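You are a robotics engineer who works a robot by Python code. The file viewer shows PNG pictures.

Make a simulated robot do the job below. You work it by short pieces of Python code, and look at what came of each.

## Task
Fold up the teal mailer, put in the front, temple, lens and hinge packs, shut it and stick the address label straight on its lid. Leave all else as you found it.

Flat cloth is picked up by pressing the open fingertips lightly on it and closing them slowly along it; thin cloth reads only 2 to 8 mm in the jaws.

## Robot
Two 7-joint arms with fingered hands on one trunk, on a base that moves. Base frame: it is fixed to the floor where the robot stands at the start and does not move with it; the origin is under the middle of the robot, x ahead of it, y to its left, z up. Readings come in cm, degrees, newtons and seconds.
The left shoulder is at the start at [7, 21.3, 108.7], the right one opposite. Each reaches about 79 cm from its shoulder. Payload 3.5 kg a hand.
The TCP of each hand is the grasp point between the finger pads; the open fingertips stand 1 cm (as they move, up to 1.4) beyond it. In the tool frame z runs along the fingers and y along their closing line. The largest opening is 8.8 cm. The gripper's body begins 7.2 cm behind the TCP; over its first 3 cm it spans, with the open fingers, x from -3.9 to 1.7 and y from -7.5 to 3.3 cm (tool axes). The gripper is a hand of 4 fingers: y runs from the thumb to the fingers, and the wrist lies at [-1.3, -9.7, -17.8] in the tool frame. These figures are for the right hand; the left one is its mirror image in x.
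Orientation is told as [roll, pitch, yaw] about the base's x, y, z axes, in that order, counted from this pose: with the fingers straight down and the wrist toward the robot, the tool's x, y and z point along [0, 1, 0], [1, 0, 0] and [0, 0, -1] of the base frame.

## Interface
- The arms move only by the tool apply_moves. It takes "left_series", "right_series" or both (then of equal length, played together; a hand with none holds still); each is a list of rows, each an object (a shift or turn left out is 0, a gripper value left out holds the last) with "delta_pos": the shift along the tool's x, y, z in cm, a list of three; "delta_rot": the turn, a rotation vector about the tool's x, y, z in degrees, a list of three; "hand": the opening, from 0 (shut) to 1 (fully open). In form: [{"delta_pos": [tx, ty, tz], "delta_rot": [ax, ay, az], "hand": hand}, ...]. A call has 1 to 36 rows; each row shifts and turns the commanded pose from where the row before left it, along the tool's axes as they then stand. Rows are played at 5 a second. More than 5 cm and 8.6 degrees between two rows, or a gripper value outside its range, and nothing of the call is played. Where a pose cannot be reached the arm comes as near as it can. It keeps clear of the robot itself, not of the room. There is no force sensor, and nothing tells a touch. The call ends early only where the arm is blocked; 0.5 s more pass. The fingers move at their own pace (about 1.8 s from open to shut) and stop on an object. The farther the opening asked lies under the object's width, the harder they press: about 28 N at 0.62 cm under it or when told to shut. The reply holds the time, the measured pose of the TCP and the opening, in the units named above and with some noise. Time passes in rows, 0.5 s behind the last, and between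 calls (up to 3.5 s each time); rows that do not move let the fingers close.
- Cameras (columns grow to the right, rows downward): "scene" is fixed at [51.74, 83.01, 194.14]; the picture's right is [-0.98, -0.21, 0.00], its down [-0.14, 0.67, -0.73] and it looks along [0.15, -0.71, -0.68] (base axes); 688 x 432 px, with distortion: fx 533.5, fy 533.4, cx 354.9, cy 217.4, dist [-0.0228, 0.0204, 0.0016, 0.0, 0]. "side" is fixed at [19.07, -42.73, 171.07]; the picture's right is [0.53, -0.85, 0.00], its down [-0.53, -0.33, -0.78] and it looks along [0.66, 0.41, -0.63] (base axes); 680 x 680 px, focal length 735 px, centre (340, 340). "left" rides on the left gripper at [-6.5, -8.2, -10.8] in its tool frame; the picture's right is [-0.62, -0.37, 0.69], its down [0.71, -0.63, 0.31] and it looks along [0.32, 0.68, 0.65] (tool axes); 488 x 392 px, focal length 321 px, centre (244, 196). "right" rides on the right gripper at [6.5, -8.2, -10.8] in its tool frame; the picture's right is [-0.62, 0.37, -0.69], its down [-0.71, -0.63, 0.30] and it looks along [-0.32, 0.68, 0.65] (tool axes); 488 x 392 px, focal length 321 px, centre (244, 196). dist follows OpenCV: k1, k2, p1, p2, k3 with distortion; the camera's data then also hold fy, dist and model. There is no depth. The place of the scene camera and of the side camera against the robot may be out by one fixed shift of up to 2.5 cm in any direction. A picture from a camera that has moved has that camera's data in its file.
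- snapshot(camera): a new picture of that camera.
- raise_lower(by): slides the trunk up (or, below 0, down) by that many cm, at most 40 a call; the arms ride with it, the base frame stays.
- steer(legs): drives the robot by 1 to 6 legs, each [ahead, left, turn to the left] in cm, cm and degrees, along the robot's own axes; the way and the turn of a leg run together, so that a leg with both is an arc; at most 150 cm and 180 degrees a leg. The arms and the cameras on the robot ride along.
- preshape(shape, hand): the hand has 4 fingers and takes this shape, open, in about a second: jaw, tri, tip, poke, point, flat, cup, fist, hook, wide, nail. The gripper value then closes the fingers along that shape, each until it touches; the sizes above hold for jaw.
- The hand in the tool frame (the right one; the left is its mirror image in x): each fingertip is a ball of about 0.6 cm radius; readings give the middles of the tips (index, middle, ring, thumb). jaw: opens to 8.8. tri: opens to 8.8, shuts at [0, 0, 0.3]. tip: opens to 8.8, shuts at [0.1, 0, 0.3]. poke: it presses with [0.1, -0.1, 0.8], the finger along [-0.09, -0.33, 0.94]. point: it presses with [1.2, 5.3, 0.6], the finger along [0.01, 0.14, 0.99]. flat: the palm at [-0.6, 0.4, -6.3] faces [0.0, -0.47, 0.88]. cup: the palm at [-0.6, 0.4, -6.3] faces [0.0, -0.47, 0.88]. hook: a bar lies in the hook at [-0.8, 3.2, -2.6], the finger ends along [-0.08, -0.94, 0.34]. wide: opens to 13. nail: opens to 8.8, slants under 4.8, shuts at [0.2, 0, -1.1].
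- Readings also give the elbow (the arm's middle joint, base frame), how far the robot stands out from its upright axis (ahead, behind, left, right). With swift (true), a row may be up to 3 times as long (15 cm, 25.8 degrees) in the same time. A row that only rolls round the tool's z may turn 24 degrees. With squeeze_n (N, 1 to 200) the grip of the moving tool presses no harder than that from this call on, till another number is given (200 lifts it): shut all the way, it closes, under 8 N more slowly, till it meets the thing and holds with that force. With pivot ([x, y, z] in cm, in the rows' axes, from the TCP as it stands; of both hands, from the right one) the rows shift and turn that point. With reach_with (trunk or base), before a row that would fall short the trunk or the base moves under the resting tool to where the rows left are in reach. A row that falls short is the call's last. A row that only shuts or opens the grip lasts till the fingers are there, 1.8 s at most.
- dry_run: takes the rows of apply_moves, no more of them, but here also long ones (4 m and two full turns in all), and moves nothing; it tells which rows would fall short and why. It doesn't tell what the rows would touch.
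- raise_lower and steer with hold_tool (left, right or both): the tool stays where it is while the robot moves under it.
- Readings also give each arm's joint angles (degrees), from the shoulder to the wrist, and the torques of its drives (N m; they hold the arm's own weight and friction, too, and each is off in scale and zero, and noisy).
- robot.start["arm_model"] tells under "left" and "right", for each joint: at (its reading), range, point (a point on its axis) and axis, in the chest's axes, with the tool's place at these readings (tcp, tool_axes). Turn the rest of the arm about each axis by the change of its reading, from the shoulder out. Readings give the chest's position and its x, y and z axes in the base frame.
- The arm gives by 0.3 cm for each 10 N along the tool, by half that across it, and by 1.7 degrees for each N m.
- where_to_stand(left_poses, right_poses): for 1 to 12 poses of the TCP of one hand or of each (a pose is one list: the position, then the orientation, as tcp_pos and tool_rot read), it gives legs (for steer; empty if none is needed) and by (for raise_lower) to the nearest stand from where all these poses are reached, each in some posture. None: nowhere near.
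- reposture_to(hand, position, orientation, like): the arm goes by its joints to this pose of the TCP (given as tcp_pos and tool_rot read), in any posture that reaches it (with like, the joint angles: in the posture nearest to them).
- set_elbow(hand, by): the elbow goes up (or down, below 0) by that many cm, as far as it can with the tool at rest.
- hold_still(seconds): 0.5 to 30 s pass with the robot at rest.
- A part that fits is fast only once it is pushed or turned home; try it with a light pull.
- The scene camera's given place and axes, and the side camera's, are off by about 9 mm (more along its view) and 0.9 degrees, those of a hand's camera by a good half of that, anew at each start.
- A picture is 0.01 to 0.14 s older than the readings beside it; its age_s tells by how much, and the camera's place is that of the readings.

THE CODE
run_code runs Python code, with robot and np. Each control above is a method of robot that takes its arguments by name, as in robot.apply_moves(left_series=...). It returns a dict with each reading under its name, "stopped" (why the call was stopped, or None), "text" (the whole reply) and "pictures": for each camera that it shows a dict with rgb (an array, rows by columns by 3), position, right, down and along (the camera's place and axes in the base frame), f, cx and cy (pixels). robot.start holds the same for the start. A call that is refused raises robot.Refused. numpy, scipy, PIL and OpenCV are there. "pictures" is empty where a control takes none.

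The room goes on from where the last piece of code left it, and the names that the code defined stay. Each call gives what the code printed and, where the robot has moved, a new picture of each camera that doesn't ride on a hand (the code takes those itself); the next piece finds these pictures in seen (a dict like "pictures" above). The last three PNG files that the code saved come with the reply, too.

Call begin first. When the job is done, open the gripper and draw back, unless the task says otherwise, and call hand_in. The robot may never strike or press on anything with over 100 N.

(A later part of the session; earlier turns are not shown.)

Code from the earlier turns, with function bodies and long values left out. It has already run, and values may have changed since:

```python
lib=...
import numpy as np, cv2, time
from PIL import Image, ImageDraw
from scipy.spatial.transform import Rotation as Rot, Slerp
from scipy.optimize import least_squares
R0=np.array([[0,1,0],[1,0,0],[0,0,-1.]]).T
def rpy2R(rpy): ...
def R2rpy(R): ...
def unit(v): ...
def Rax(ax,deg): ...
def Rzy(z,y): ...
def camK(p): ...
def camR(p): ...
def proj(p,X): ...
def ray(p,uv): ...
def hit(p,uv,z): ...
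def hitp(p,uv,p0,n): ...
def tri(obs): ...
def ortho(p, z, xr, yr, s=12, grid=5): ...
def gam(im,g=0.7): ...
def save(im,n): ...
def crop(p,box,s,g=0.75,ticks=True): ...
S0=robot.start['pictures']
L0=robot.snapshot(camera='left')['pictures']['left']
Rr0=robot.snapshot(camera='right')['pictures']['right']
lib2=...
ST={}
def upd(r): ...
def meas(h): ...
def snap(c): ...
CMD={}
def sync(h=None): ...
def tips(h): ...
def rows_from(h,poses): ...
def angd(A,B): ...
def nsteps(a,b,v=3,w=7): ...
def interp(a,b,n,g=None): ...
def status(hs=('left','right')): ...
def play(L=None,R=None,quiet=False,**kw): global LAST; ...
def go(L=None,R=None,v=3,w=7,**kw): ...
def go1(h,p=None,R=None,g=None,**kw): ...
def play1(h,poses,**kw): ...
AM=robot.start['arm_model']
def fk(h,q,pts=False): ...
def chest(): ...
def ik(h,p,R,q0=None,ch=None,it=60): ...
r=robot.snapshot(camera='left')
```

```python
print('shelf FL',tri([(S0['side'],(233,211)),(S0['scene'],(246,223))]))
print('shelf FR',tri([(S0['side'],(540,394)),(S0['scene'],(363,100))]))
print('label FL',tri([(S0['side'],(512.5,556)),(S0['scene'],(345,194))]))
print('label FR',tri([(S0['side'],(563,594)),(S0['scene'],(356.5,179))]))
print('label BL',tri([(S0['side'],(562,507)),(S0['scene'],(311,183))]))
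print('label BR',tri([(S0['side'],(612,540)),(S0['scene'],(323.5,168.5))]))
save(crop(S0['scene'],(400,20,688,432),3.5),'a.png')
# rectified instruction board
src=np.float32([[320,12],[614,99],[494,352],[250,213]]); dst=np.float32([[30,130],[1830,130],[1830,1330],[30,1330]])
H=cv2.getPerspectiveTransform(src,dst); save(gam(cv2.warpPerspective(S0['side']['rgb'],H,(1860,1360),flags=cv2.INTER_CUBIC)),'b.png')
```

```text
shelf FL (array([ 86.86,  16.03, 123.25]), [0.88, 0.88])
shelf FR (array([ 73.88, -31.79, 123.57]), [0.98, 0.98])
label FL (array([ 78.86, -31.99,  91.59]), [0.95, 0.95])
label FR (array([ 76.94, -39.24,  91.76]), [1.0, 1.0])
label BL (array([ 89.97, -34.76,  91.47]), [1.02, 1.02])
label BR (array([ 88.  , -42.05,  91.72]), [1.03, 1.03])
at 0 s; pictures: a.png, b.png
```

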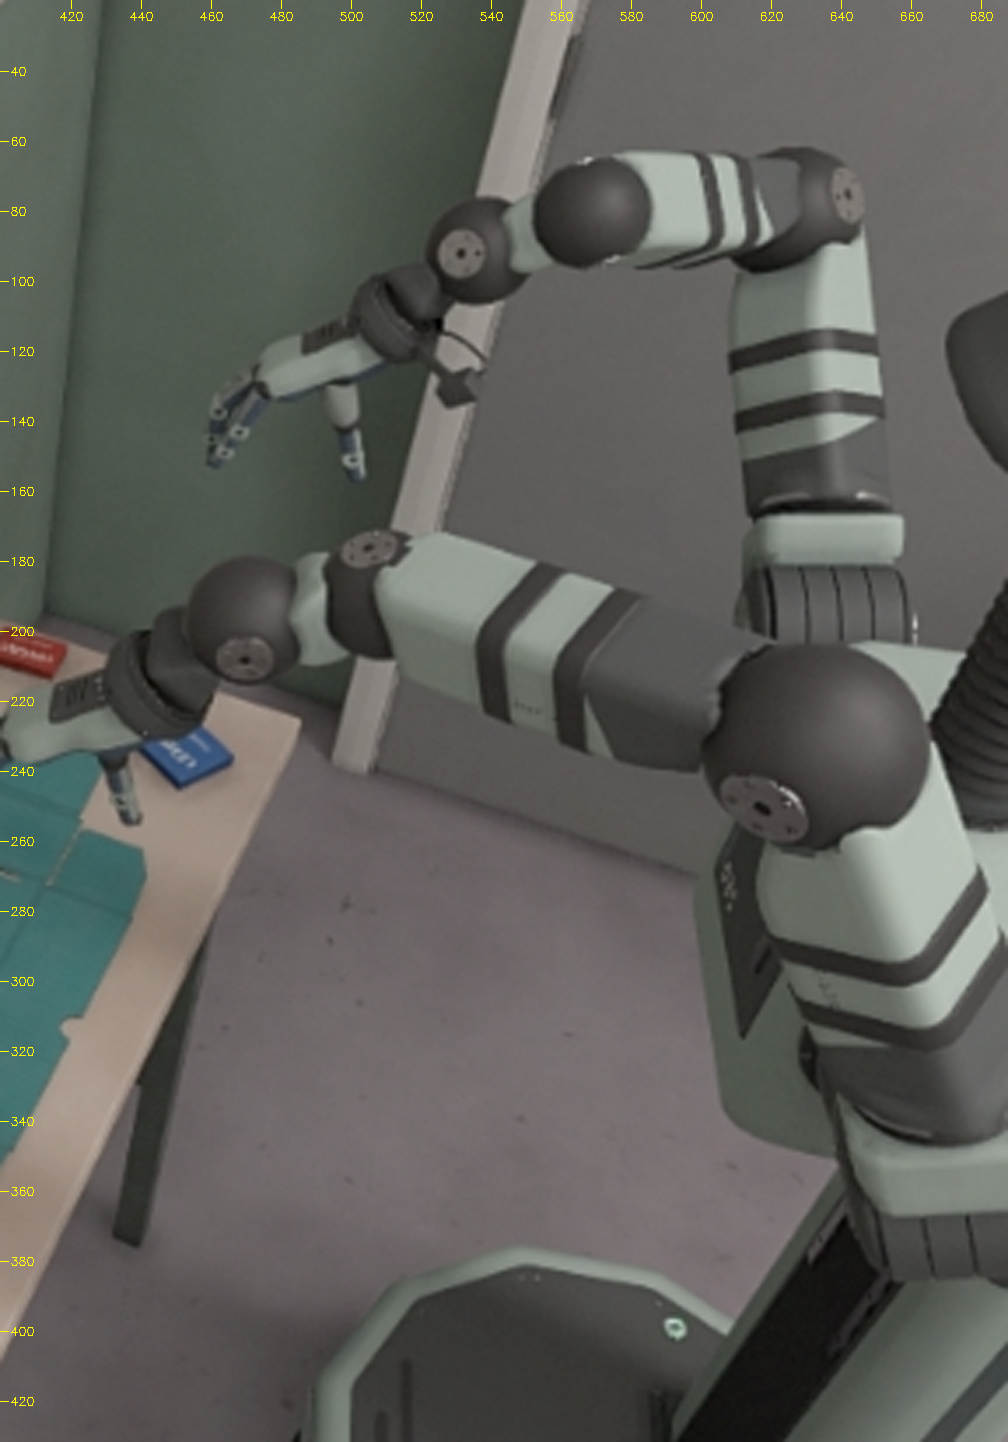

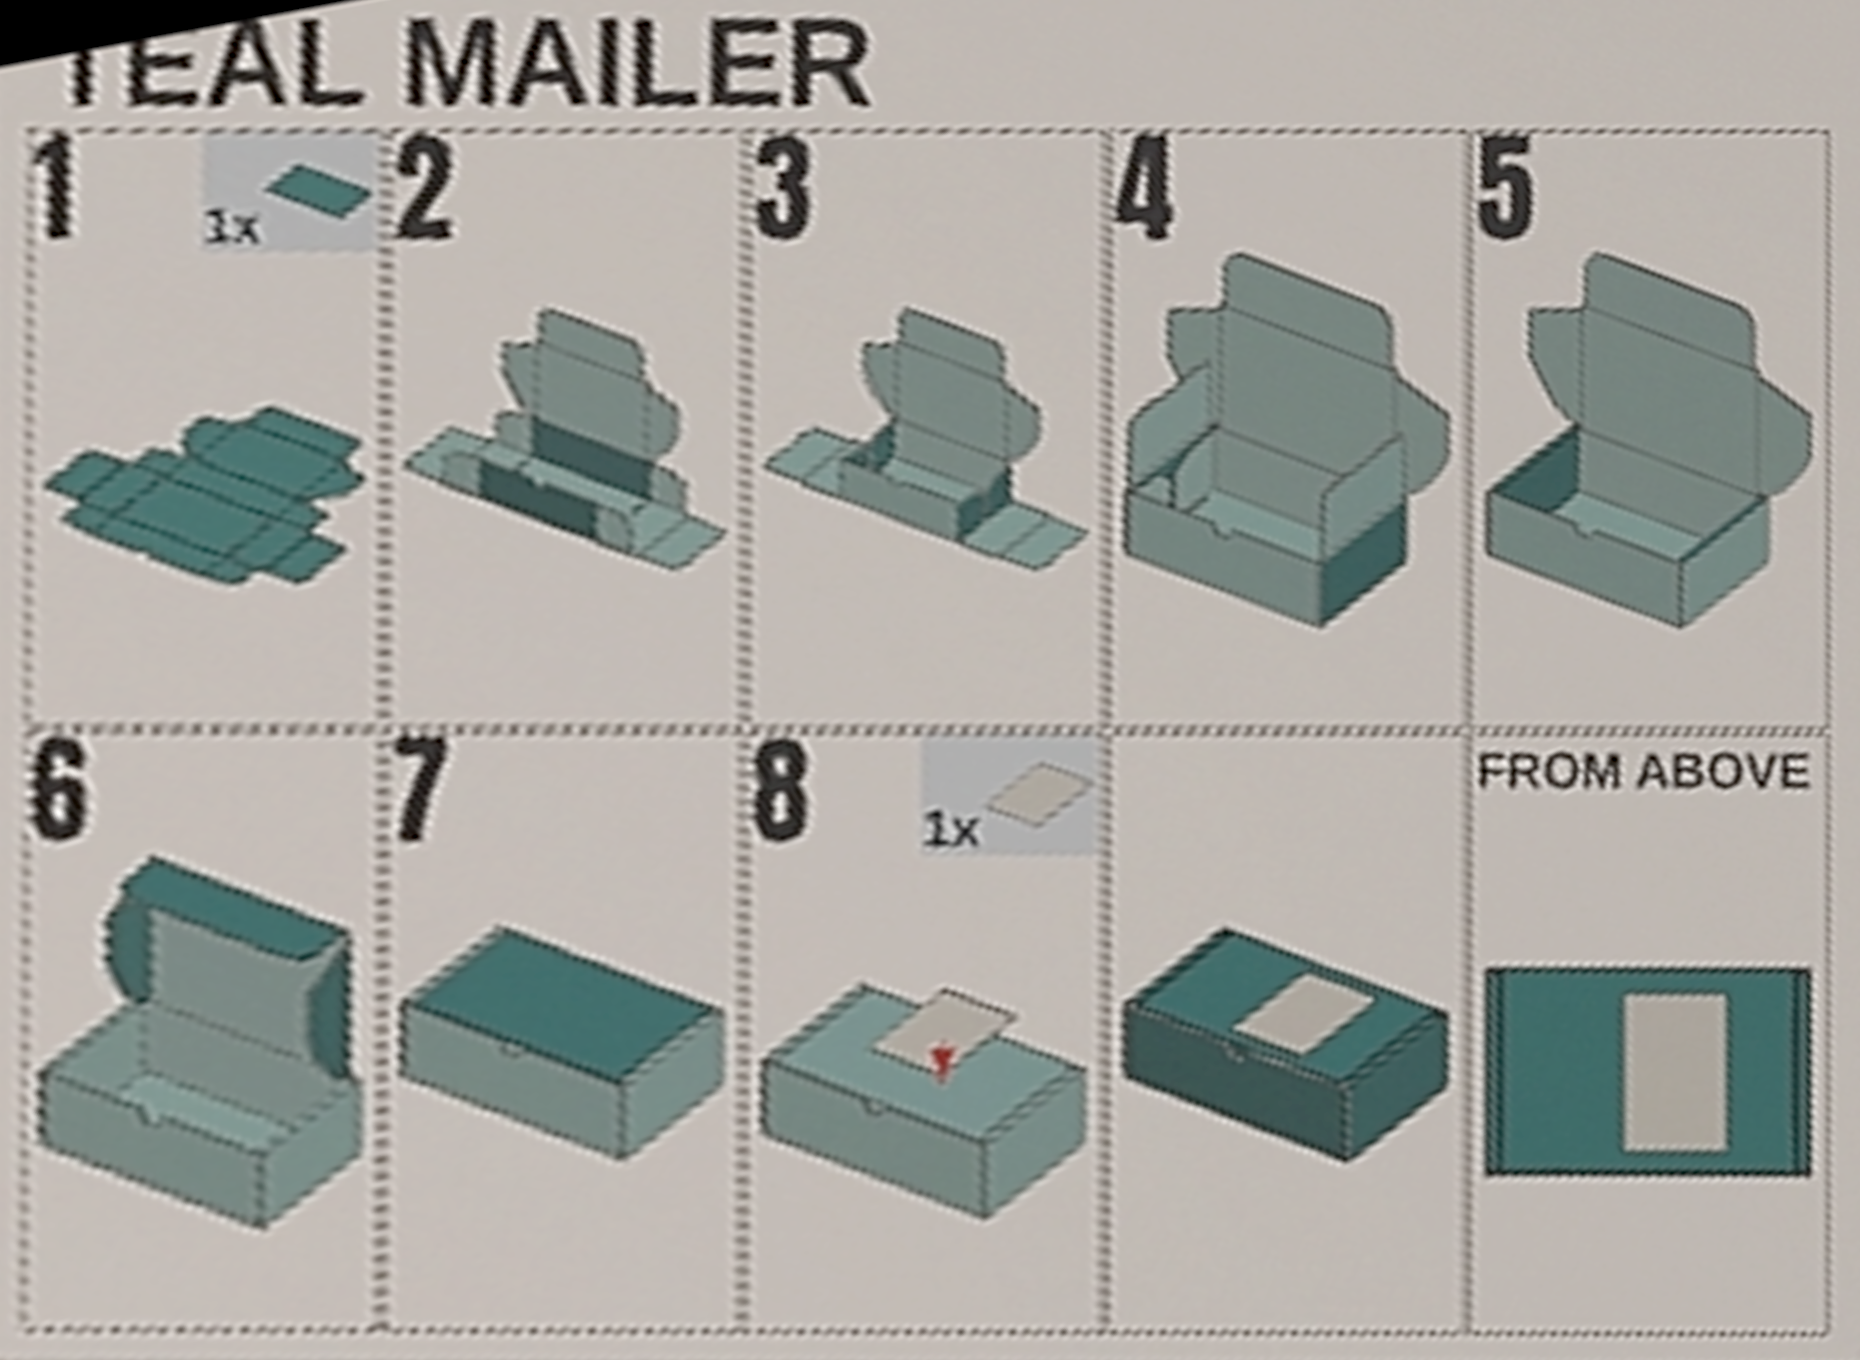

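```python
go(L=([46,24,110],rpy2R([0,0,0])),R=([44,-26,110],rpy2R([0,0,0])))
print(LAST['text'][:300]); print(LAST['pictures'].keys())
r=upd(robot.raise_lower(by=10)); sync(); status()
r=upd(robot.steer(legs=[[12,8,0],[0,0,-13.5]])); sync(); status(); print(r['stopped'], ST['robot x, y, heading'],ST['chest position'],ST['clock'])
```

```text
L pos [ 45.65  24.15 110.17] rpy [ 0.1  0.1 -0. ] err [-0.35  0.15  0.17] 0.1deg w 8.78 q [170.  41.  40. 116.  60. -20. -24.]
R pos [ 43.66 -25.89 110.07] rpy [ 0.1  0.1 -0.1] err [-0.34  0.11  0.07] 0.2deg w 8.75 q [168.  50.  49. 118.  71. -18. -27.]
clock: 2.9
left_tcp_pos: [45.65, 24.15, 110.17]
left_tool_rot: [0.1, 0.1, 0.0]
left_grip_width: 8.78
left_shape: jaw
left_fingertips: [[-0.47, 4.88, 0.18], [0.99, 4.93, 0.32], [2.22, 5.02, 0.03], [-0.08, -5.02, 0.08]]
left_joint angles: [170.0, 41.0, 39.9, 116.1, 59.9, -20.0, -23.7]
left_joint torqu
dict_keys([])
L pos [ 45.83  24.1  119.95] rpy [0.  0.2 0. ] err [0. 0. 0.] 0.0deg w 8.78 q [170.  41.  40. 116.  60. -20. -24.]
R pos [ 43.86 -25.97 119.97] rpy [ 0.1  0.2 -0.1] err [0. 0. 0.] 0.0deg w 8.75 q [167.  50.  49. 118.  71. -18. -28.]
L pos [ 62.57  20.39 119.93] rpy [ -0.    0.2 -13.6] err [0. 0. 0.] 0.0deg w 8.78 q [170.  41.  40. 116.  60. -20. -24.]
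R pos [ 48.84 -27.88 120.03] rpy [  0.    0.2 -13.7] err [0. 0. 0.] 0.0deg w 8.75 q [167.  50.  49. 118.  71. -18. -28.]
None [12.4, 7.66, -13.4] [12.67, 7.64, 118.58] 7.1
at 7 s; pictures: scene, side
```

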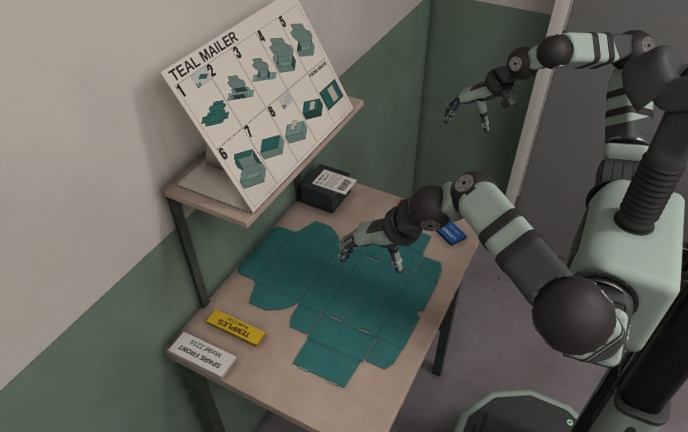

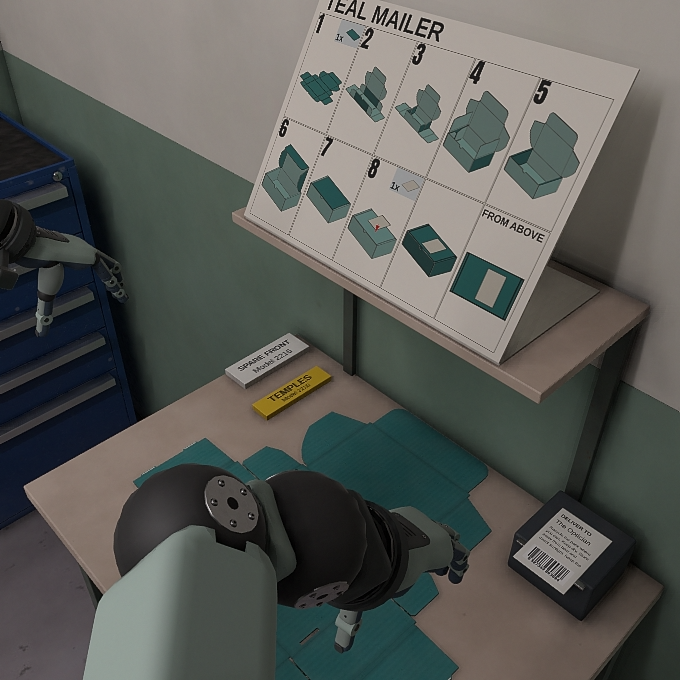

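```python
lib3=r'''
WR=Rax([0,0,1],-13.5); WO=np.array([64,-4,84.])
def meas(h): return WR.T@(np.array(ST[h+'_tcp_pos'],float)-WO), WR.T@rpy2R(ST[h+'_tool_rot'])
def chest(): return WR.T@(np.array(ST['chest position'],float)-WO), WR.T@np.array(ST['chest axes'],float).T
def elbow(h): return WR.T@(np.array(ST[h+'_elbow'],float)-WO)
def tobase(p,R): return [float(v) for v in WR@np.array(p)+WO],[float(v) for v in R2rpy(WR@R)]
CAL={}
def applycal(p):
    R,pos=p['R_raw'],p['pos_raw']
    if p['name'] in CAL:
        c=CAL[p['name']]; pos=pos+R.T@c[:3]; R=Rot.from_rotvec(np.radians(c[3:6])).as_matrix()@R
    p['position']=pos; p['right'],p['down'],p['along']=R
    return p
def conv(p,c):
    p=dict(p); R=camR(p)@WR; U,_,Vt=np.linalg.svd(R); p['R_raw']=U@Vt; p['pos_raw']=WR.T@(np.array(p['position'])-WO); p['name']=c
    return applycal(p)
def snap(c):
    p=conv(robot.snapshot(camera=c)['pictures'][c],c)
    p['tcp']={h:meas(h) for h in('left','right')}; p['tips']={h:tips(h) for h in('left','right')}
    return p
def hold(s=0.5): return upd(robot.hold_still(seconds=s))
def shape(h,s):
    r=upd(robot.preshape(shape=s,hand=h)); return r
def repo(h,p,R,like=None):
    a,b=tobase(p,R); kw={} if like is None else {'like':[float(v) for v in like]}
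    r=upd(robot.reposture_to(hand=h,position=a,orientation=b,**kw))
    if r['stopped']: print('STOPPED',r['stopped']); sync(h)
    else: CMD[h]=(np.array(p,float),R)
    status([h]); return r
def dry(h,poses):
    r=robot.dry_run(**{h+'_series':rows_from(h,poses)}); print(r['text']); return r
'''
open('lib3.py','w').write(lib3); exec(lib3)
sync(); status(); print(chest()[0], elbow('left'),elbow('right'))
PICS=[conv(L0,'left'),conv(Rr0,'right'),conv(S0['side'],'side'),conv(S0['scene'],'scene')]
seq=[(([-8,20,26],[0,15,-40]),([-8,-20,26],[0,15,40])),
     (([-8,14,20],[0,10,-70]),([-8,-24,20],[0,10,70])),
     (([-10,24,18],[0,0,-30]),([-12,-6,20],[0,20,20])),
     (([-12,4,20],[0,20,-20]),([-10,-26,18],[0,0,30])),
     ]
for a,b in seq:
    go(L=(a[0],rpy2R(a[1])),R=(b[0],rpy2R(b[1]))); hold(0.5); status()
    PICS+= [snap('left'),snap('right')]
save(np.vstack([np.hstack([p['rgb'] for p in PICS[4::2]]),np.hstack([p['rgb'] for p in PICS[5::2]])]),'a.png')
```

```text
L pos [-7.08 23.38 35.93] rpy [-0.   0.2 -0.1] err [0. 0. 0.] 0.0deg w 8.78 q [170.  41.  40. 116.  60. -20. -24.]
R pos [ -9.17 -26.76  36.03] rpy [ 0.   0.2 -0.2] err [0. 0. 0.] 0.0deg w 8.75 q [167.  50.  49. 118.  71. -18. -28.]
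[-52.63  -0.66  34.58] [-39.55  38.53  57.37] [-39.79 -43.11  54.66]
L pos [-8.19 19.92 25.94] rpy [  0.1  15.2 -40. ] err [-0.19 -0.08 -0.06] 0.2deg w 8.78 q [148.  44.  47. 112.  55. -28. -61.]
R pos [ -8.08 -20.09  25.93] rpy [ 0.1 14.9 40.1] err [-0.08 -0.09 -0.07] 0.2deg w 8.75 q [146.  43.  51. 112.  56. -27. -59.]
L pos [-8.17 19.92 25.94] rpy [  0.1  15.2 -40. ] err [-0.17 -0.08 -0.06] 0.2deg w 8.78 q [148.  44.  47. 112.  55. -28. -61.]
R pos [ -8.06 -20.1   25.92] rpy [ 0.3 14.9 40.1] err [-0.06 -0.1  -0.08] 0.3deg w 8.75 q [146.  43.  51. 112.  56. -27. -59.]
L pos [-8.05 13.88 20.18] rpy [ -0.1   9.9 -70.1] err [-0.05 -0.12  0.18] 0.2deg w 8.78 q [136.  42.  49. 113.  40. -27. -82.]
R pos [ -7.68 -23.79  20.09] rpy [-0.2  9.9 69.9] err [0.32 0.21 0.09] 0.2deg w 8.75 q [140.  51.  42. 109.  46. -32. -97.]
L pos [-8.06 13.88 20.17] rpy [ -0.1   9.9 -70.1] err [-0.06 -0.12  0.17] 0.2deg w 8.78 q [136.  42.  49. 113.  40. -27. -82.]
R pos [ -7.69 -23.78  20.11] rpy [-0.2  9.9 69.9] err [0.31 0.22 0.11] 0.2deg w 8.75 q [140.  51.  42. 109.  46. -32. -97.]
L pos [-10.05  23.86  17.88] rpy [  0.    0.  -30.2] err [-0.05 -0.14 -0.12] 0.2deg w 8.78 q [147.  70.  40. 131.  50.   1. -62.]
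R pos [-11.97  -5.74  20.14] rpy [-0.2 19.9 19.9] err [0.03 0.26 0.14] 0.2deg w 8.75 q [135.  18.  62. 117.  56. -16. -12.]
L pos [-10.04  23.89  17.88] rpy [  0.    0.  -30.2] err [-0.04 -0.11 -0.12] 0.2deg w 8.78 q [147.  70.  40. 131.  50.   1. -62.]
R pos [-11.96  -5.72  20.15] rpy [-0.2 19.9 19.9] err [0.04 0.28 0.15] 0.2deg w 8.75 q [135.  18.  62. 117.  56. -16. -12.]
L pos [-12.1    3.85  20.08] rpy [  0.   20.1 -19.7] err [-0.1  -0.15  0.08] 0.3deg w 8.78 q [137.  17.  60. 117.  53. -16. -10.]
R pos [ -9.95 -25.87  18.06] rpy [-0.1 -0.3 30.3] err [0.05 0.13 0.06] 0.4deg w 8.75 q [145.  72.  44. 130.  52.   0. -63.]
L pos [-12.05   3.61  20.08] rpy [  0.1  20.1 -19.7] err [-0.05 -0.39  0.08] 0.3deg w 8.78 q [137.  17.  60. 117.  53. -16. -10.]
R pos [ -9.94 -25.99  17.98] rpy [-0.  -0.3 30.2] err [ 0.06  0.01 -0.02] 0.4deg w 8.75 q [144.  72.  44. 130.  51.   0. -64.]
at 18 s; pictures: scene, side, a.png
```

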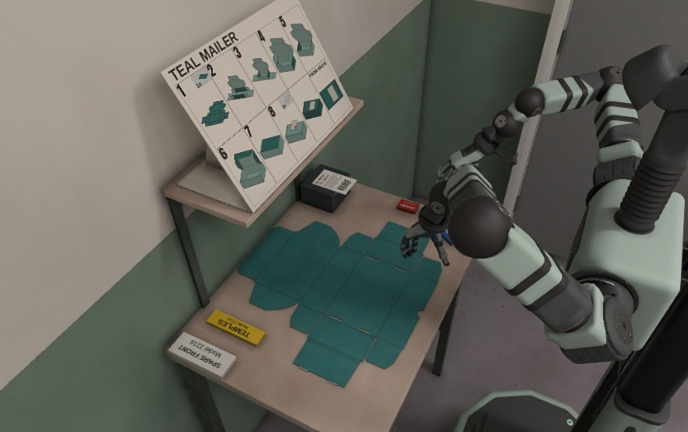

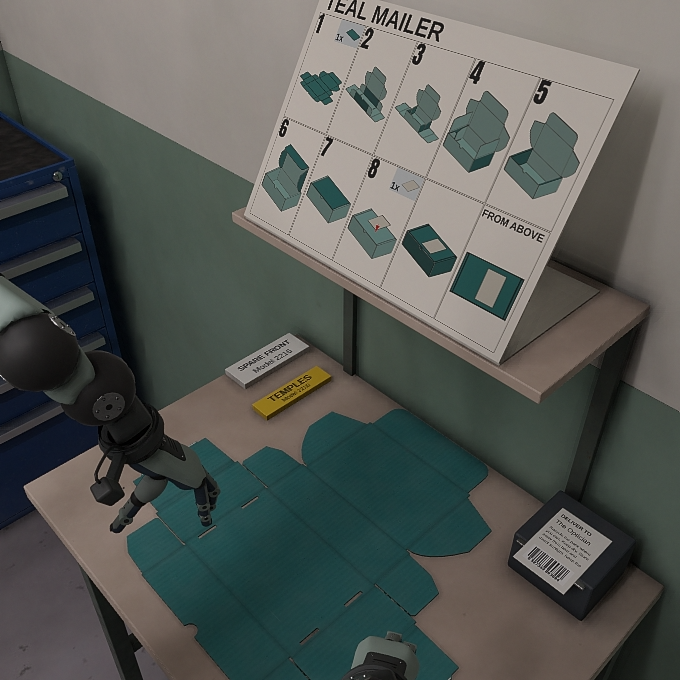

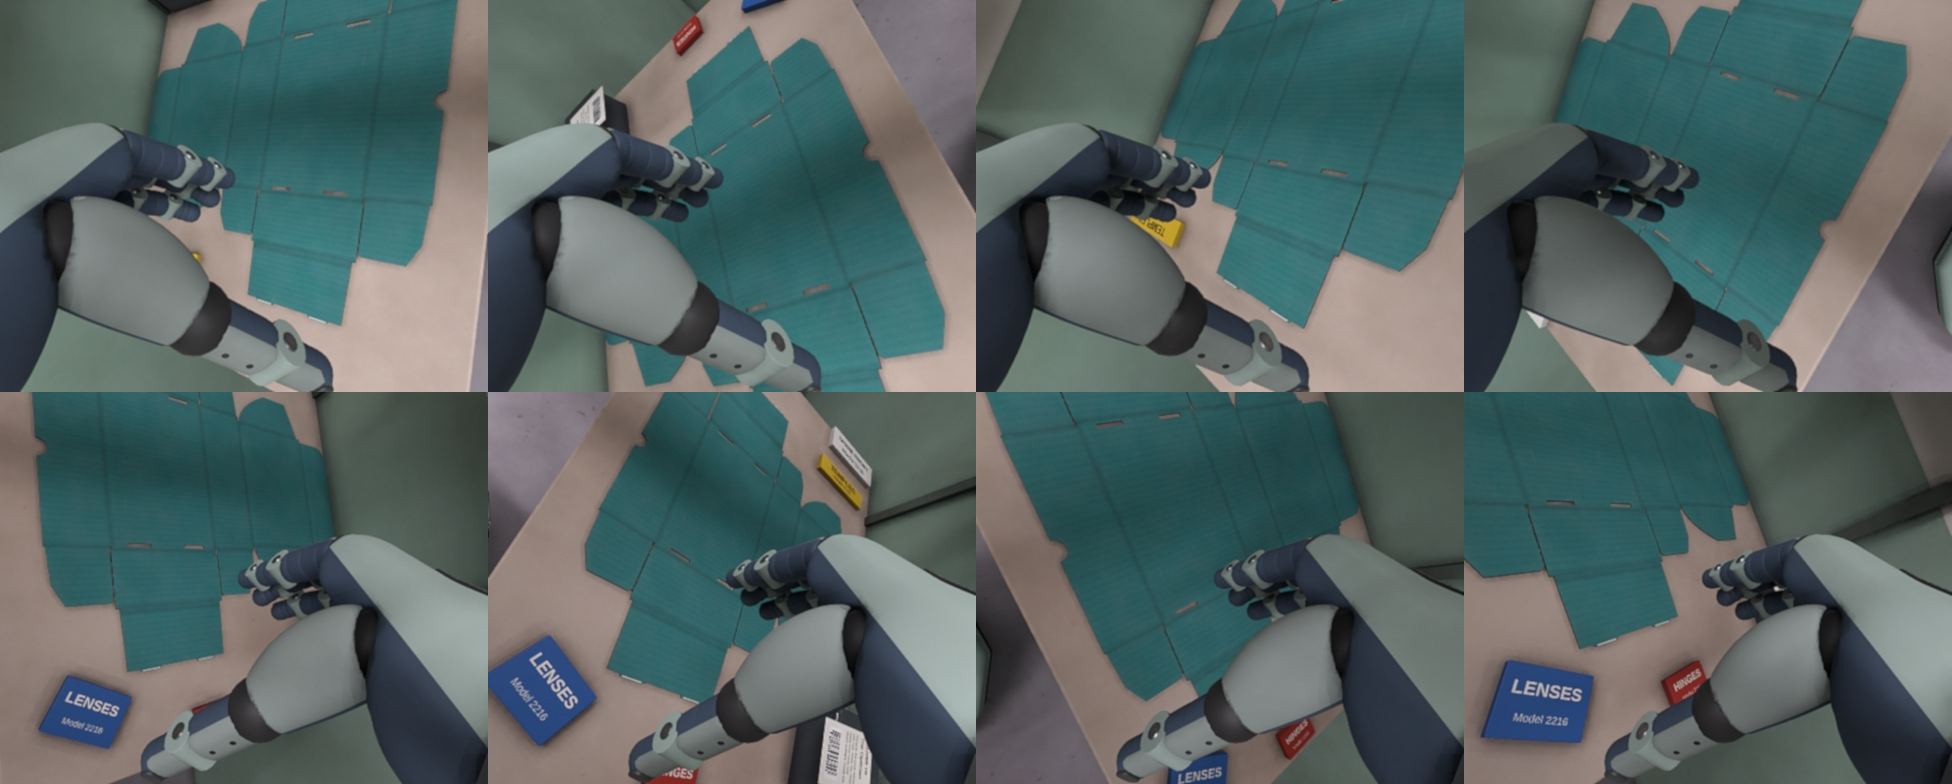

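```python
PICS+=[snap('side'),snap('scene')]
im=gam(ortho(PICS[-2],0,(-22,42),(-32,32),26,2))
save(im,'a.png')
```

```text
at 18 s; pictures: a.png
```

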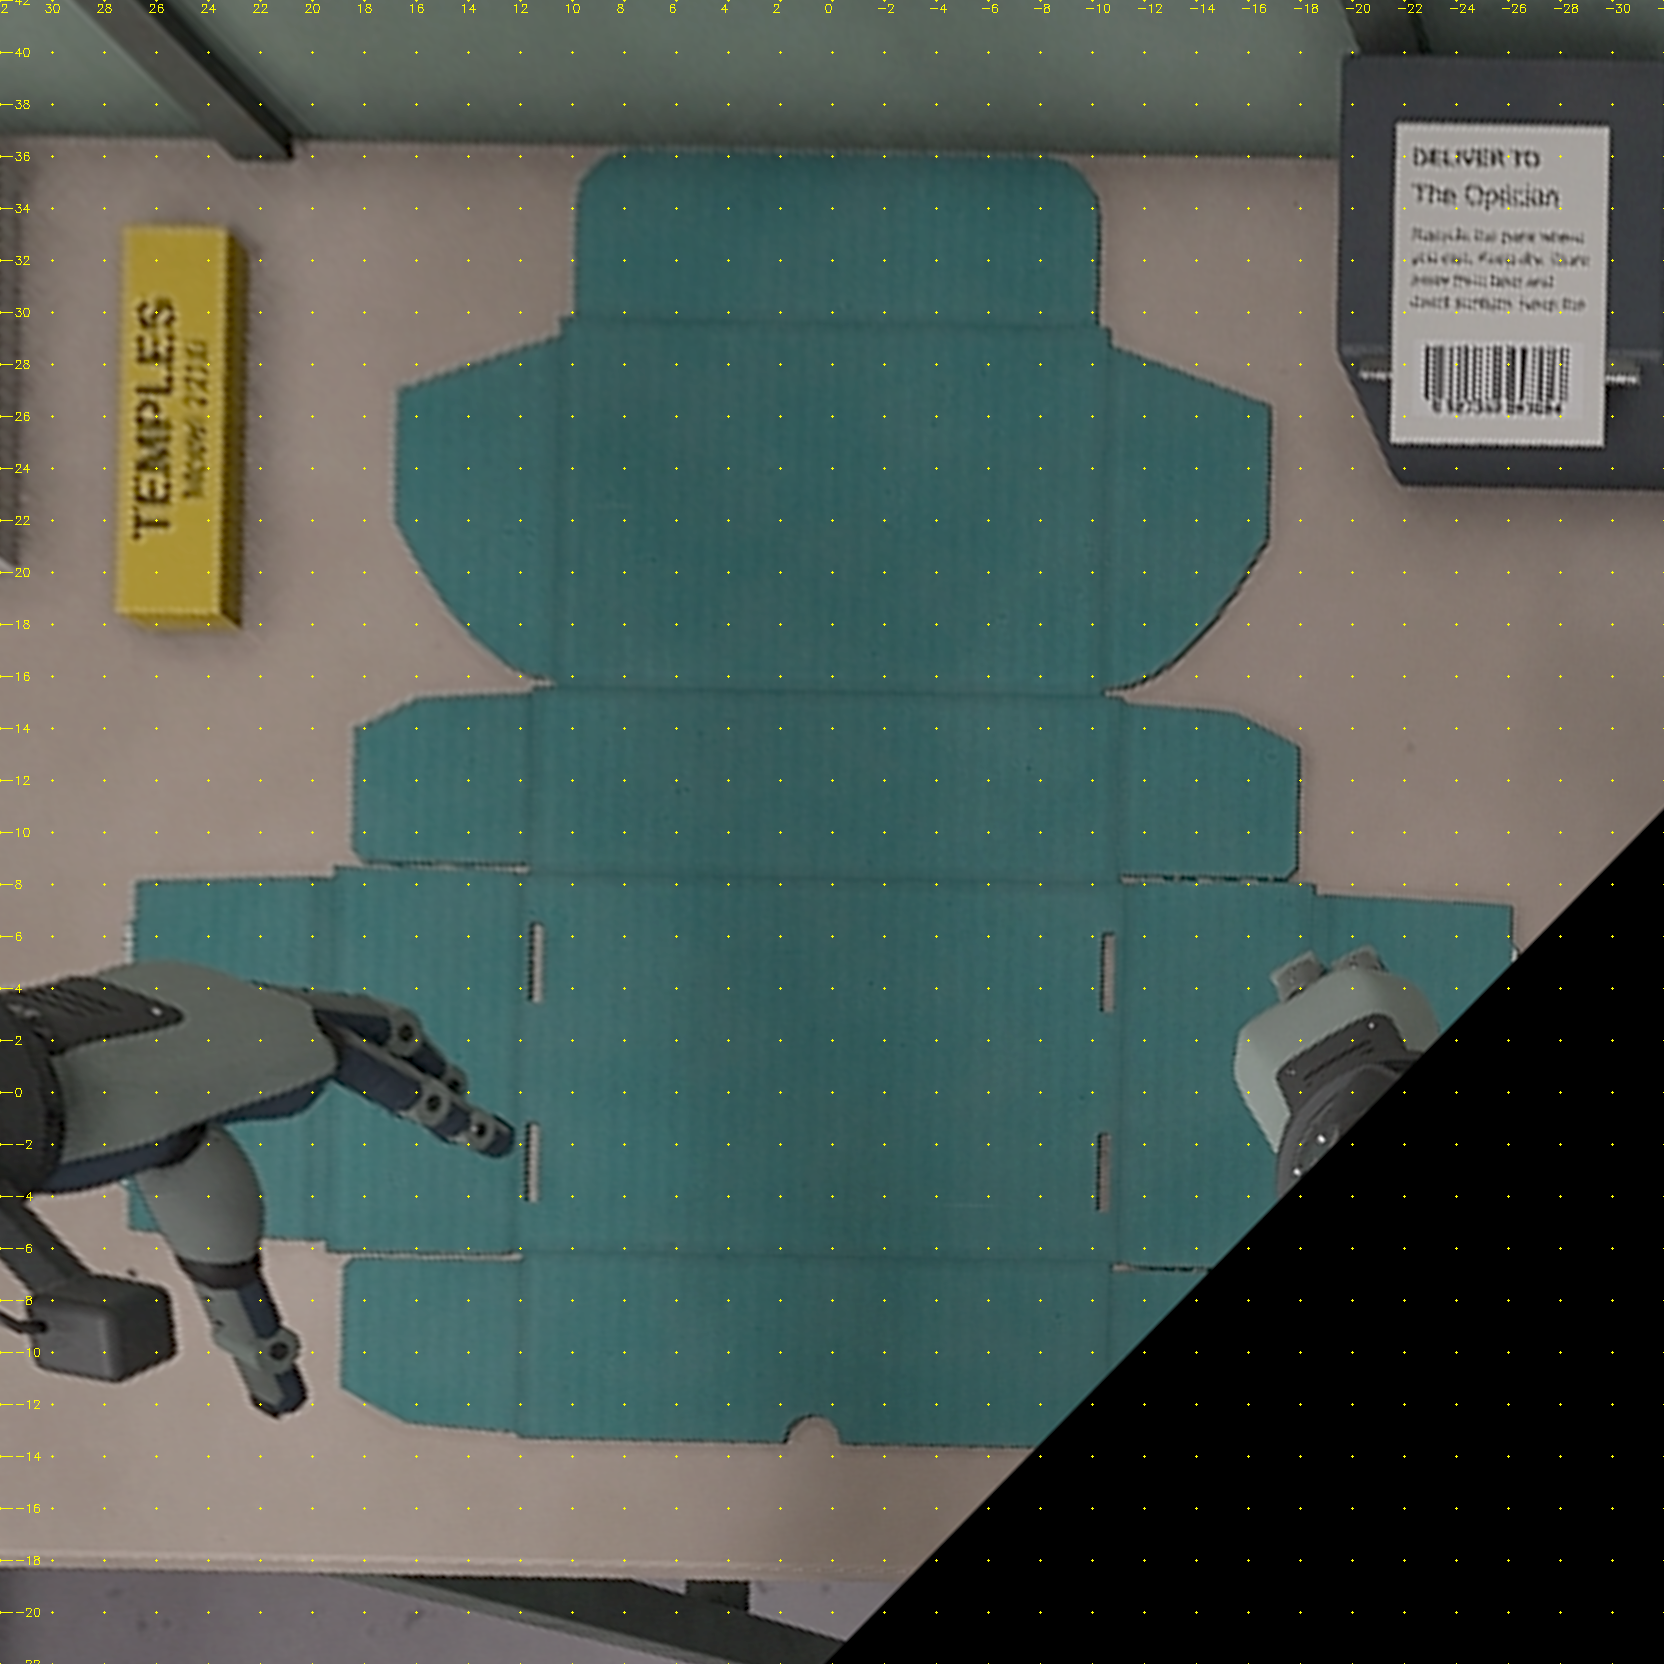

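```python
V0=np.array([(-14.4,1.05),(-14.4,11.35),(-14.2,11.35),(-13.85,15.5),(-12.6,18.2),(-7.8,18.2),(-7.5,17.9),(-7.35,18.85),(-6.9,18.85),(-6.6,26.3),(6.6,26.3),(6.9,18.85),(7.35,18.85),(7.5,17.9),(7.8,18.2),(12.7,18.2),(13.9,15.5),(14.3,11.35),(14.4,10.5),(14.8,11.8),(16.6,13.9),(20.6,16.7),(25.8,16.8),(28,10.6),(28.6,10.6),(28.6,10.1),(33.6,10.1),(34.7,9.3),(35.2,8.4),(35.2,0)])
from skimage import measure
```

```text
Traceback (most recent call last):
  File "code9", line 3, in <module>
    from skimage import measure
ModuleNotFoundError: No module named 'skimage'
at 18 s; pictures: none, as the robot has not moved
```

```python
from scipy.ndimage import map_coordinates, gaussian_filter
def tealness(rgb):
    f=(rgb/255.)**2.2+0.002
    return (f[...,1]-f[...,0])/(f[...,1]+f[...,0])
def edgepts(p):
    rgb=p['rgb']; t=gaussian_filter(tealness(rgb),0.5); m=(t>0.3).astype(np.uint8)
    cs,_=cv2.findContours(m,cv2.RETR_EXTERNAL,cv2.CHAIN_APPROX_NONE)
    P=np.vstack([c[:,0] for c in cs if len(c)>80]).astype(float)
    ts=gaussian_filter(t,1.5); gy,gx=np.gradient(ts)
    n=-np.stack([map_coordinates(gx,P.T[::-1],order=1),map_coordinates(gy,P.T[::-1],order=1)],1); n/=np.linalg.norm(n,axis=1)[:,None]+1e-9
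    red=((rgb[...,0]/255.)**1.0)
    out=[]
    ss=np.arange(-3,4.01,0.25)
    for q,d in zip(P[::2],n[::2]):
        if q.min()<6 or q[0]>rgb.shape[1]-7 or q[1]>rgb.shape[0]-7: continue
        L=q+ss[:,None]*d
        tt=map_coordinates(t,L.T[::-1],order=1); rr=map_coordinates(red,L.T[::-1],order=1)
        if tt[-1]<-0.06 and tt[0]>0.4 and rr[-1]>0.3:
            mid=(rr[0]+rr[-1])/2; i=np.argmax(rr>mid)
            if i>0: out.append(q+d*(ss[i-1]+0.25*(mid-rr[i-1])/(rr[i]-rr[i-1])))
    return np.array(out)
EP=[edgepts(p) for p in PICS]; print([len(e) for e in EP])
def backp(p,uv,z):
    K,d=camK(p); n=cv2.undistortPoints(uv[:,None,:].astype(float),K,d)[:,0]
    D=np.c_[n,np.ones(len(n))]@camR(p); o=p['position']; return o+D*((z-o[2])/D[:,2])[:,None]
def polyd(Q,V):
    A=V[:-1];B=V[1:];AB=B-A
    t=np.clip(((Q[:,None]-A)*AB).sum(2)/(AB*AB).sum(1),0,1)
    D=Q[:,None]-(A+t[...,None]*AB); d=np.linalg.norm(D,axis=2); i=d.argmin(1); k=np.arange(len(Q))
    s=np.sign(AB[i,0]*D[k,i,1]-AB[i,1]*D[k,i,0])
    return d[k,i]*s
names=['left','right','side','scene']
def resid(x,ret=False):
    for i,nm in enumerate(names): CAL[nm]=x[6*i:6*i+6]
    z,bx,by,ba,sc=x[24:29]; V=(V0+x[33:].reshape(-1,2))*(1+sc/100); out=[]
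    for p,e in zip(PICS,EP):
        applycal(p); X=backp(p,e,z)[:,:2]-[bx,by]; X=X@Rax([0,0,1],ba)[:2,:2]; X[:,1]=abs(X[:,1])
        out.append((polyd(X,V)-x[29+names.index(p['name'])])/0.1*0.35)
    if ret: return out
    pri=np.r_[x[:3]/0.4,x[3:6]/0.4,x[6:9]/0.4,x[9:12]/0.4,x[12:15]/1.5,x[15:18]/0.7,x[18:21]/1.5,x[21:24]/0.7,x[29:33]/0.03,x[33:]/0.2]
    return np.r_[np.concatenate(out),pri]
x=np.zeros(33+V0.size); x[25:28]=[1,0.5,-0.7]
t=time.time()
for fs in(3,0.5):
    x=least_squares(resid,x,loss='soft_l1' if fs>1 else 'cauchy',f_scale=fs,max_nfev=15).x
print(time.time()-t)
o=resid(x,True); print([round(float(np.median(abs(a)))/3.5,3) for a in o])
for nm in names: print(nm,CAL[nm])
print(x[24:33]); VB=(V0+x[33:].reshape(-1,2))*(1+x[28]/100); print(VB.round(2).tolist()); XC=x.copy()
```

```text
[270, 303, 443, 256, 357, 435, 350, 406, 266, 231, 313, 401, 425, 257]
43.07208251953125
[0.171, 0.546, 0.665, 0.147, 0.236, 0.322, 0.21, 0.403, 0.252, 0.223, 0.125, 0.503, 0.74, 0.147]
left [-0.29  0.22  1.2  -0.04 -0.32  0.19]
right [-0.66  0.02  0.89 -0.7  -1.72 -0.54]
side [  5.67 -30.29  50.85  34.48  -1.31 -15.04]
scene [-1.11  2.61  3.76  0.14 -0.31  0.13]
[-0.74  2.18  2.76 -1.18  0.11  0.06  0.19 -1.14  0.02]
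[[-14.07, 1.29], [-14.23, 13.37], [-11.06, 11.32], [-14.06, 14.55], [-12.67, 18.19], [-8.68, 18.12], [-5.19, 14.74], [-8.29, 20.77], [0.55, 18.53], [-21.33, 33.26], [7.17, 24.49], [3.05, 14.78], [7.0, 20.48], [6.69, 3.85], [7.47, 18.09], [12.59, 17.83], [14.21, 15.3], [13.01, 9.85], [14.47, -2.91], [14.71, 11.95], [15.18, 13.34], [20.49, 16.67], [25.59, 16.49], [27.83, 9.52], [27.82, 12.32], [28.37, 10.11], [35.06, 9.19], [27.76, 11.52], [57.81, 43.67], [35.87, -0.22]]
at 18 s; pictures: none, as the robot has not moved
```

```python
def resid2(y,fs,freeV=False):
    x=np.zeros(33+V0.size); x[:len(y)]=y
    o=np.concatenate(resid(x,True)); o=np.sign(o)*fs*np.sqrt(np.log1p((o/fs)**2))
    pri=np.r_[x[:3]/0.4,x[3:6]/0.4,x[6:9]/0.4,x[9:12]/0.4,x[12:15]/1.5,x[15:18]/0.7,x[18:21]/1.5,x[21:24]/0.7,x[24]/1,x[28]/2,x[29:33]/0.02,x[33:]/0.08]
    return np.r_[o,pri]
y=np.zeros(33); y[25:28]=[1,0.5,-0.7]
def gn(f,y,n,*a):
    for k in range(n):
        r=f(y,*a); J=np.array([(f(y+1e-3*e,*a)-r)/1e-3 for e in np.eye(len(y))]).T
        y=y-np.linalg.lstsq(J,r,rcond=None)[0]
    return y
y=gn(resid2,y,5,5); y=gn(resid2,y,5,1)
x=np.zeros(33+V0.size); x[:33]=y
o=resid(x,True); print([round(float(np.median(abs(a)))/3.5,3) for a in o])
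for nm in names: print(nm,CAL[nm])
print(x[24:33])
def overlay(p,x,V):
    im=gam(p['rgb']).copy(); Vf=np.vstack([V,V[::-1]*[1,-1]])@Rax([0,0,1],x[27])[:2,:2].T+x[25:27]
    uv=proj(p,np.c_[Vf,np.full(len(Vf),x[24])]); cv2.polylines(im,[np.round(uv*8).astype(np.int32)],True,(255,0,0),1,cv2.LINE_AA,3); return im
ims=[overlay(p,x,V0*(1+x[28]/100)) for p in PICS[4:12]]
save(np.vstack([np.hstack(ims[0::2]),np.hstack(ims[1::2])]),'a.png')
```

```text
[0.056, 0.141, 0.073, 0.066, 0.07, 0.098, 0.05, 0.084, 0.083, 0.043, 0.088, 0.177, 0.08, 0.057]
left [0.33 0.31 1.07 0.21 0.15 0.25]
right [ 0.56 -0.12  0.01  0.04 -0.48 -0.04]
side [-1.76 -0.98  1.43  0.04 -0.61  0.15]
scene [0.03 1.72 0.03 0.47 0.29 0.14]
[-1.73  2.35  2.83 -1.22  2.01  0.02  0.04  0.03  0.03]
at 18 s; pictures: a.png
```

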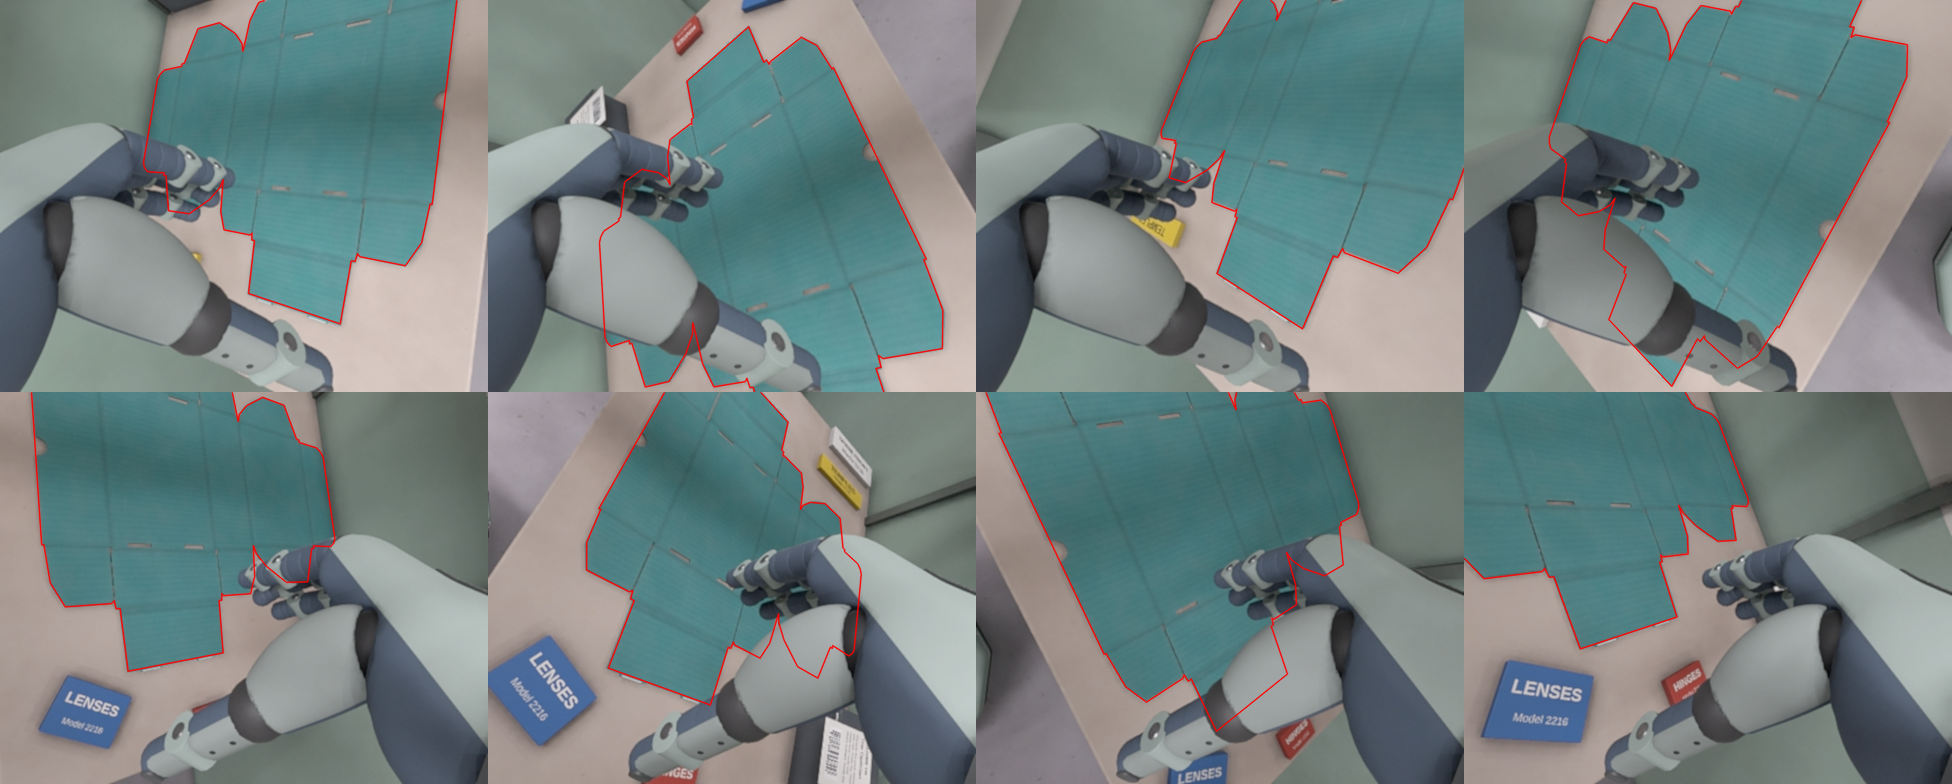

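```python
x=gn(resid2,x,3,0.7)
o=resid(x,True); print([round(float(np.median(abs(a)))/3.5,3) for a in o])
for nm in names: print(nm,CAL[nm])
print(x[24:33]); VB=(V0+x[33:].reshape(-1,2))*(1+x[28]/100); print(VB.round(2).tolist()); XC=x.copy()
def drawtips(p,im,s=1,off=(0,0),hs=('left','right')):
    for h in hs:
        for X in p['tips'][h]:
            z=(X-p['position'])@p['along']
            if z>2:
                uv=(proj(p,X)[0]-off+0.5)*s
                cv2.circle(im,(int(uv[0]),int(uv[1])),int(0.6/z*p['f']*s),(255,0,0),1)
    return im
a=drawtips(PICS[4],crop(PICS[4],(100,100,400,392),3),3,(100,100)); b=drawtips(PICS[5],crop(PICS[5],(88,100,388,392),3),3,(88,100))
save(np.hstack([a,b]),'a.png')
a=drawtips(PICS[-2],crop(PICS[-2],(80,420,260,560),5),5,(80,420)); b=drawtips(PICS[-1],crop(PICS[-1],(340,150,520,290),5),5,(340,150))
save(np.hstack([a,b]),'b.png')
```

```text
[0.024, 0.073, 0.03, 0.028, 0.061, 0.051, 0.034, 0.061, 0.032, 0.024, 0.069, 0.114, 0.032, 0.026]
left [0.3  0.25 1.04 0.25 0.21 0.24]
right [ 0.77 -0.17 -0.16  0.1  -0.35 -0.06]
side [-1.05 -0.88  1.47 -0.04 -0.27  0.03]
scene [-0.17  1.98  0.02  0.35  0.22  0.2 ]
[-1.61  2.34  2.83 -1.2   2.08 -0.01  0.01  0.01  0.01]
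[[-14.62, 0.91], [-14.67, 11.59], [-14.45, 11.59], [-14.16, 15.86], [-12.87, 18.54], [-7.99, 18.53], [-7.66, 18.25], [-7.49, 19.25], [-7.13, 19.25], [-6.85, 26.96], [6.88, 26.92], [7.17, 19.25], [7.5, 19.24], [7.66, 18.24], [7.98, 18.5], [12.98, 18.5], [14.26, 15.86], [14.53, 11.58], [14.7, 10.72], [15.12, 12.05], [16.84, 14.33], [20.95, 17.1], [26.31, 17.1], [28.57, 10.81], [29.21, 10.81], [29.21, 10.28], [34.28, 10.25], [35.41, 9.48], [35.94, 8.58], [35.93, 0.0]]
at 18 s; pictures: a.png, b.png
```

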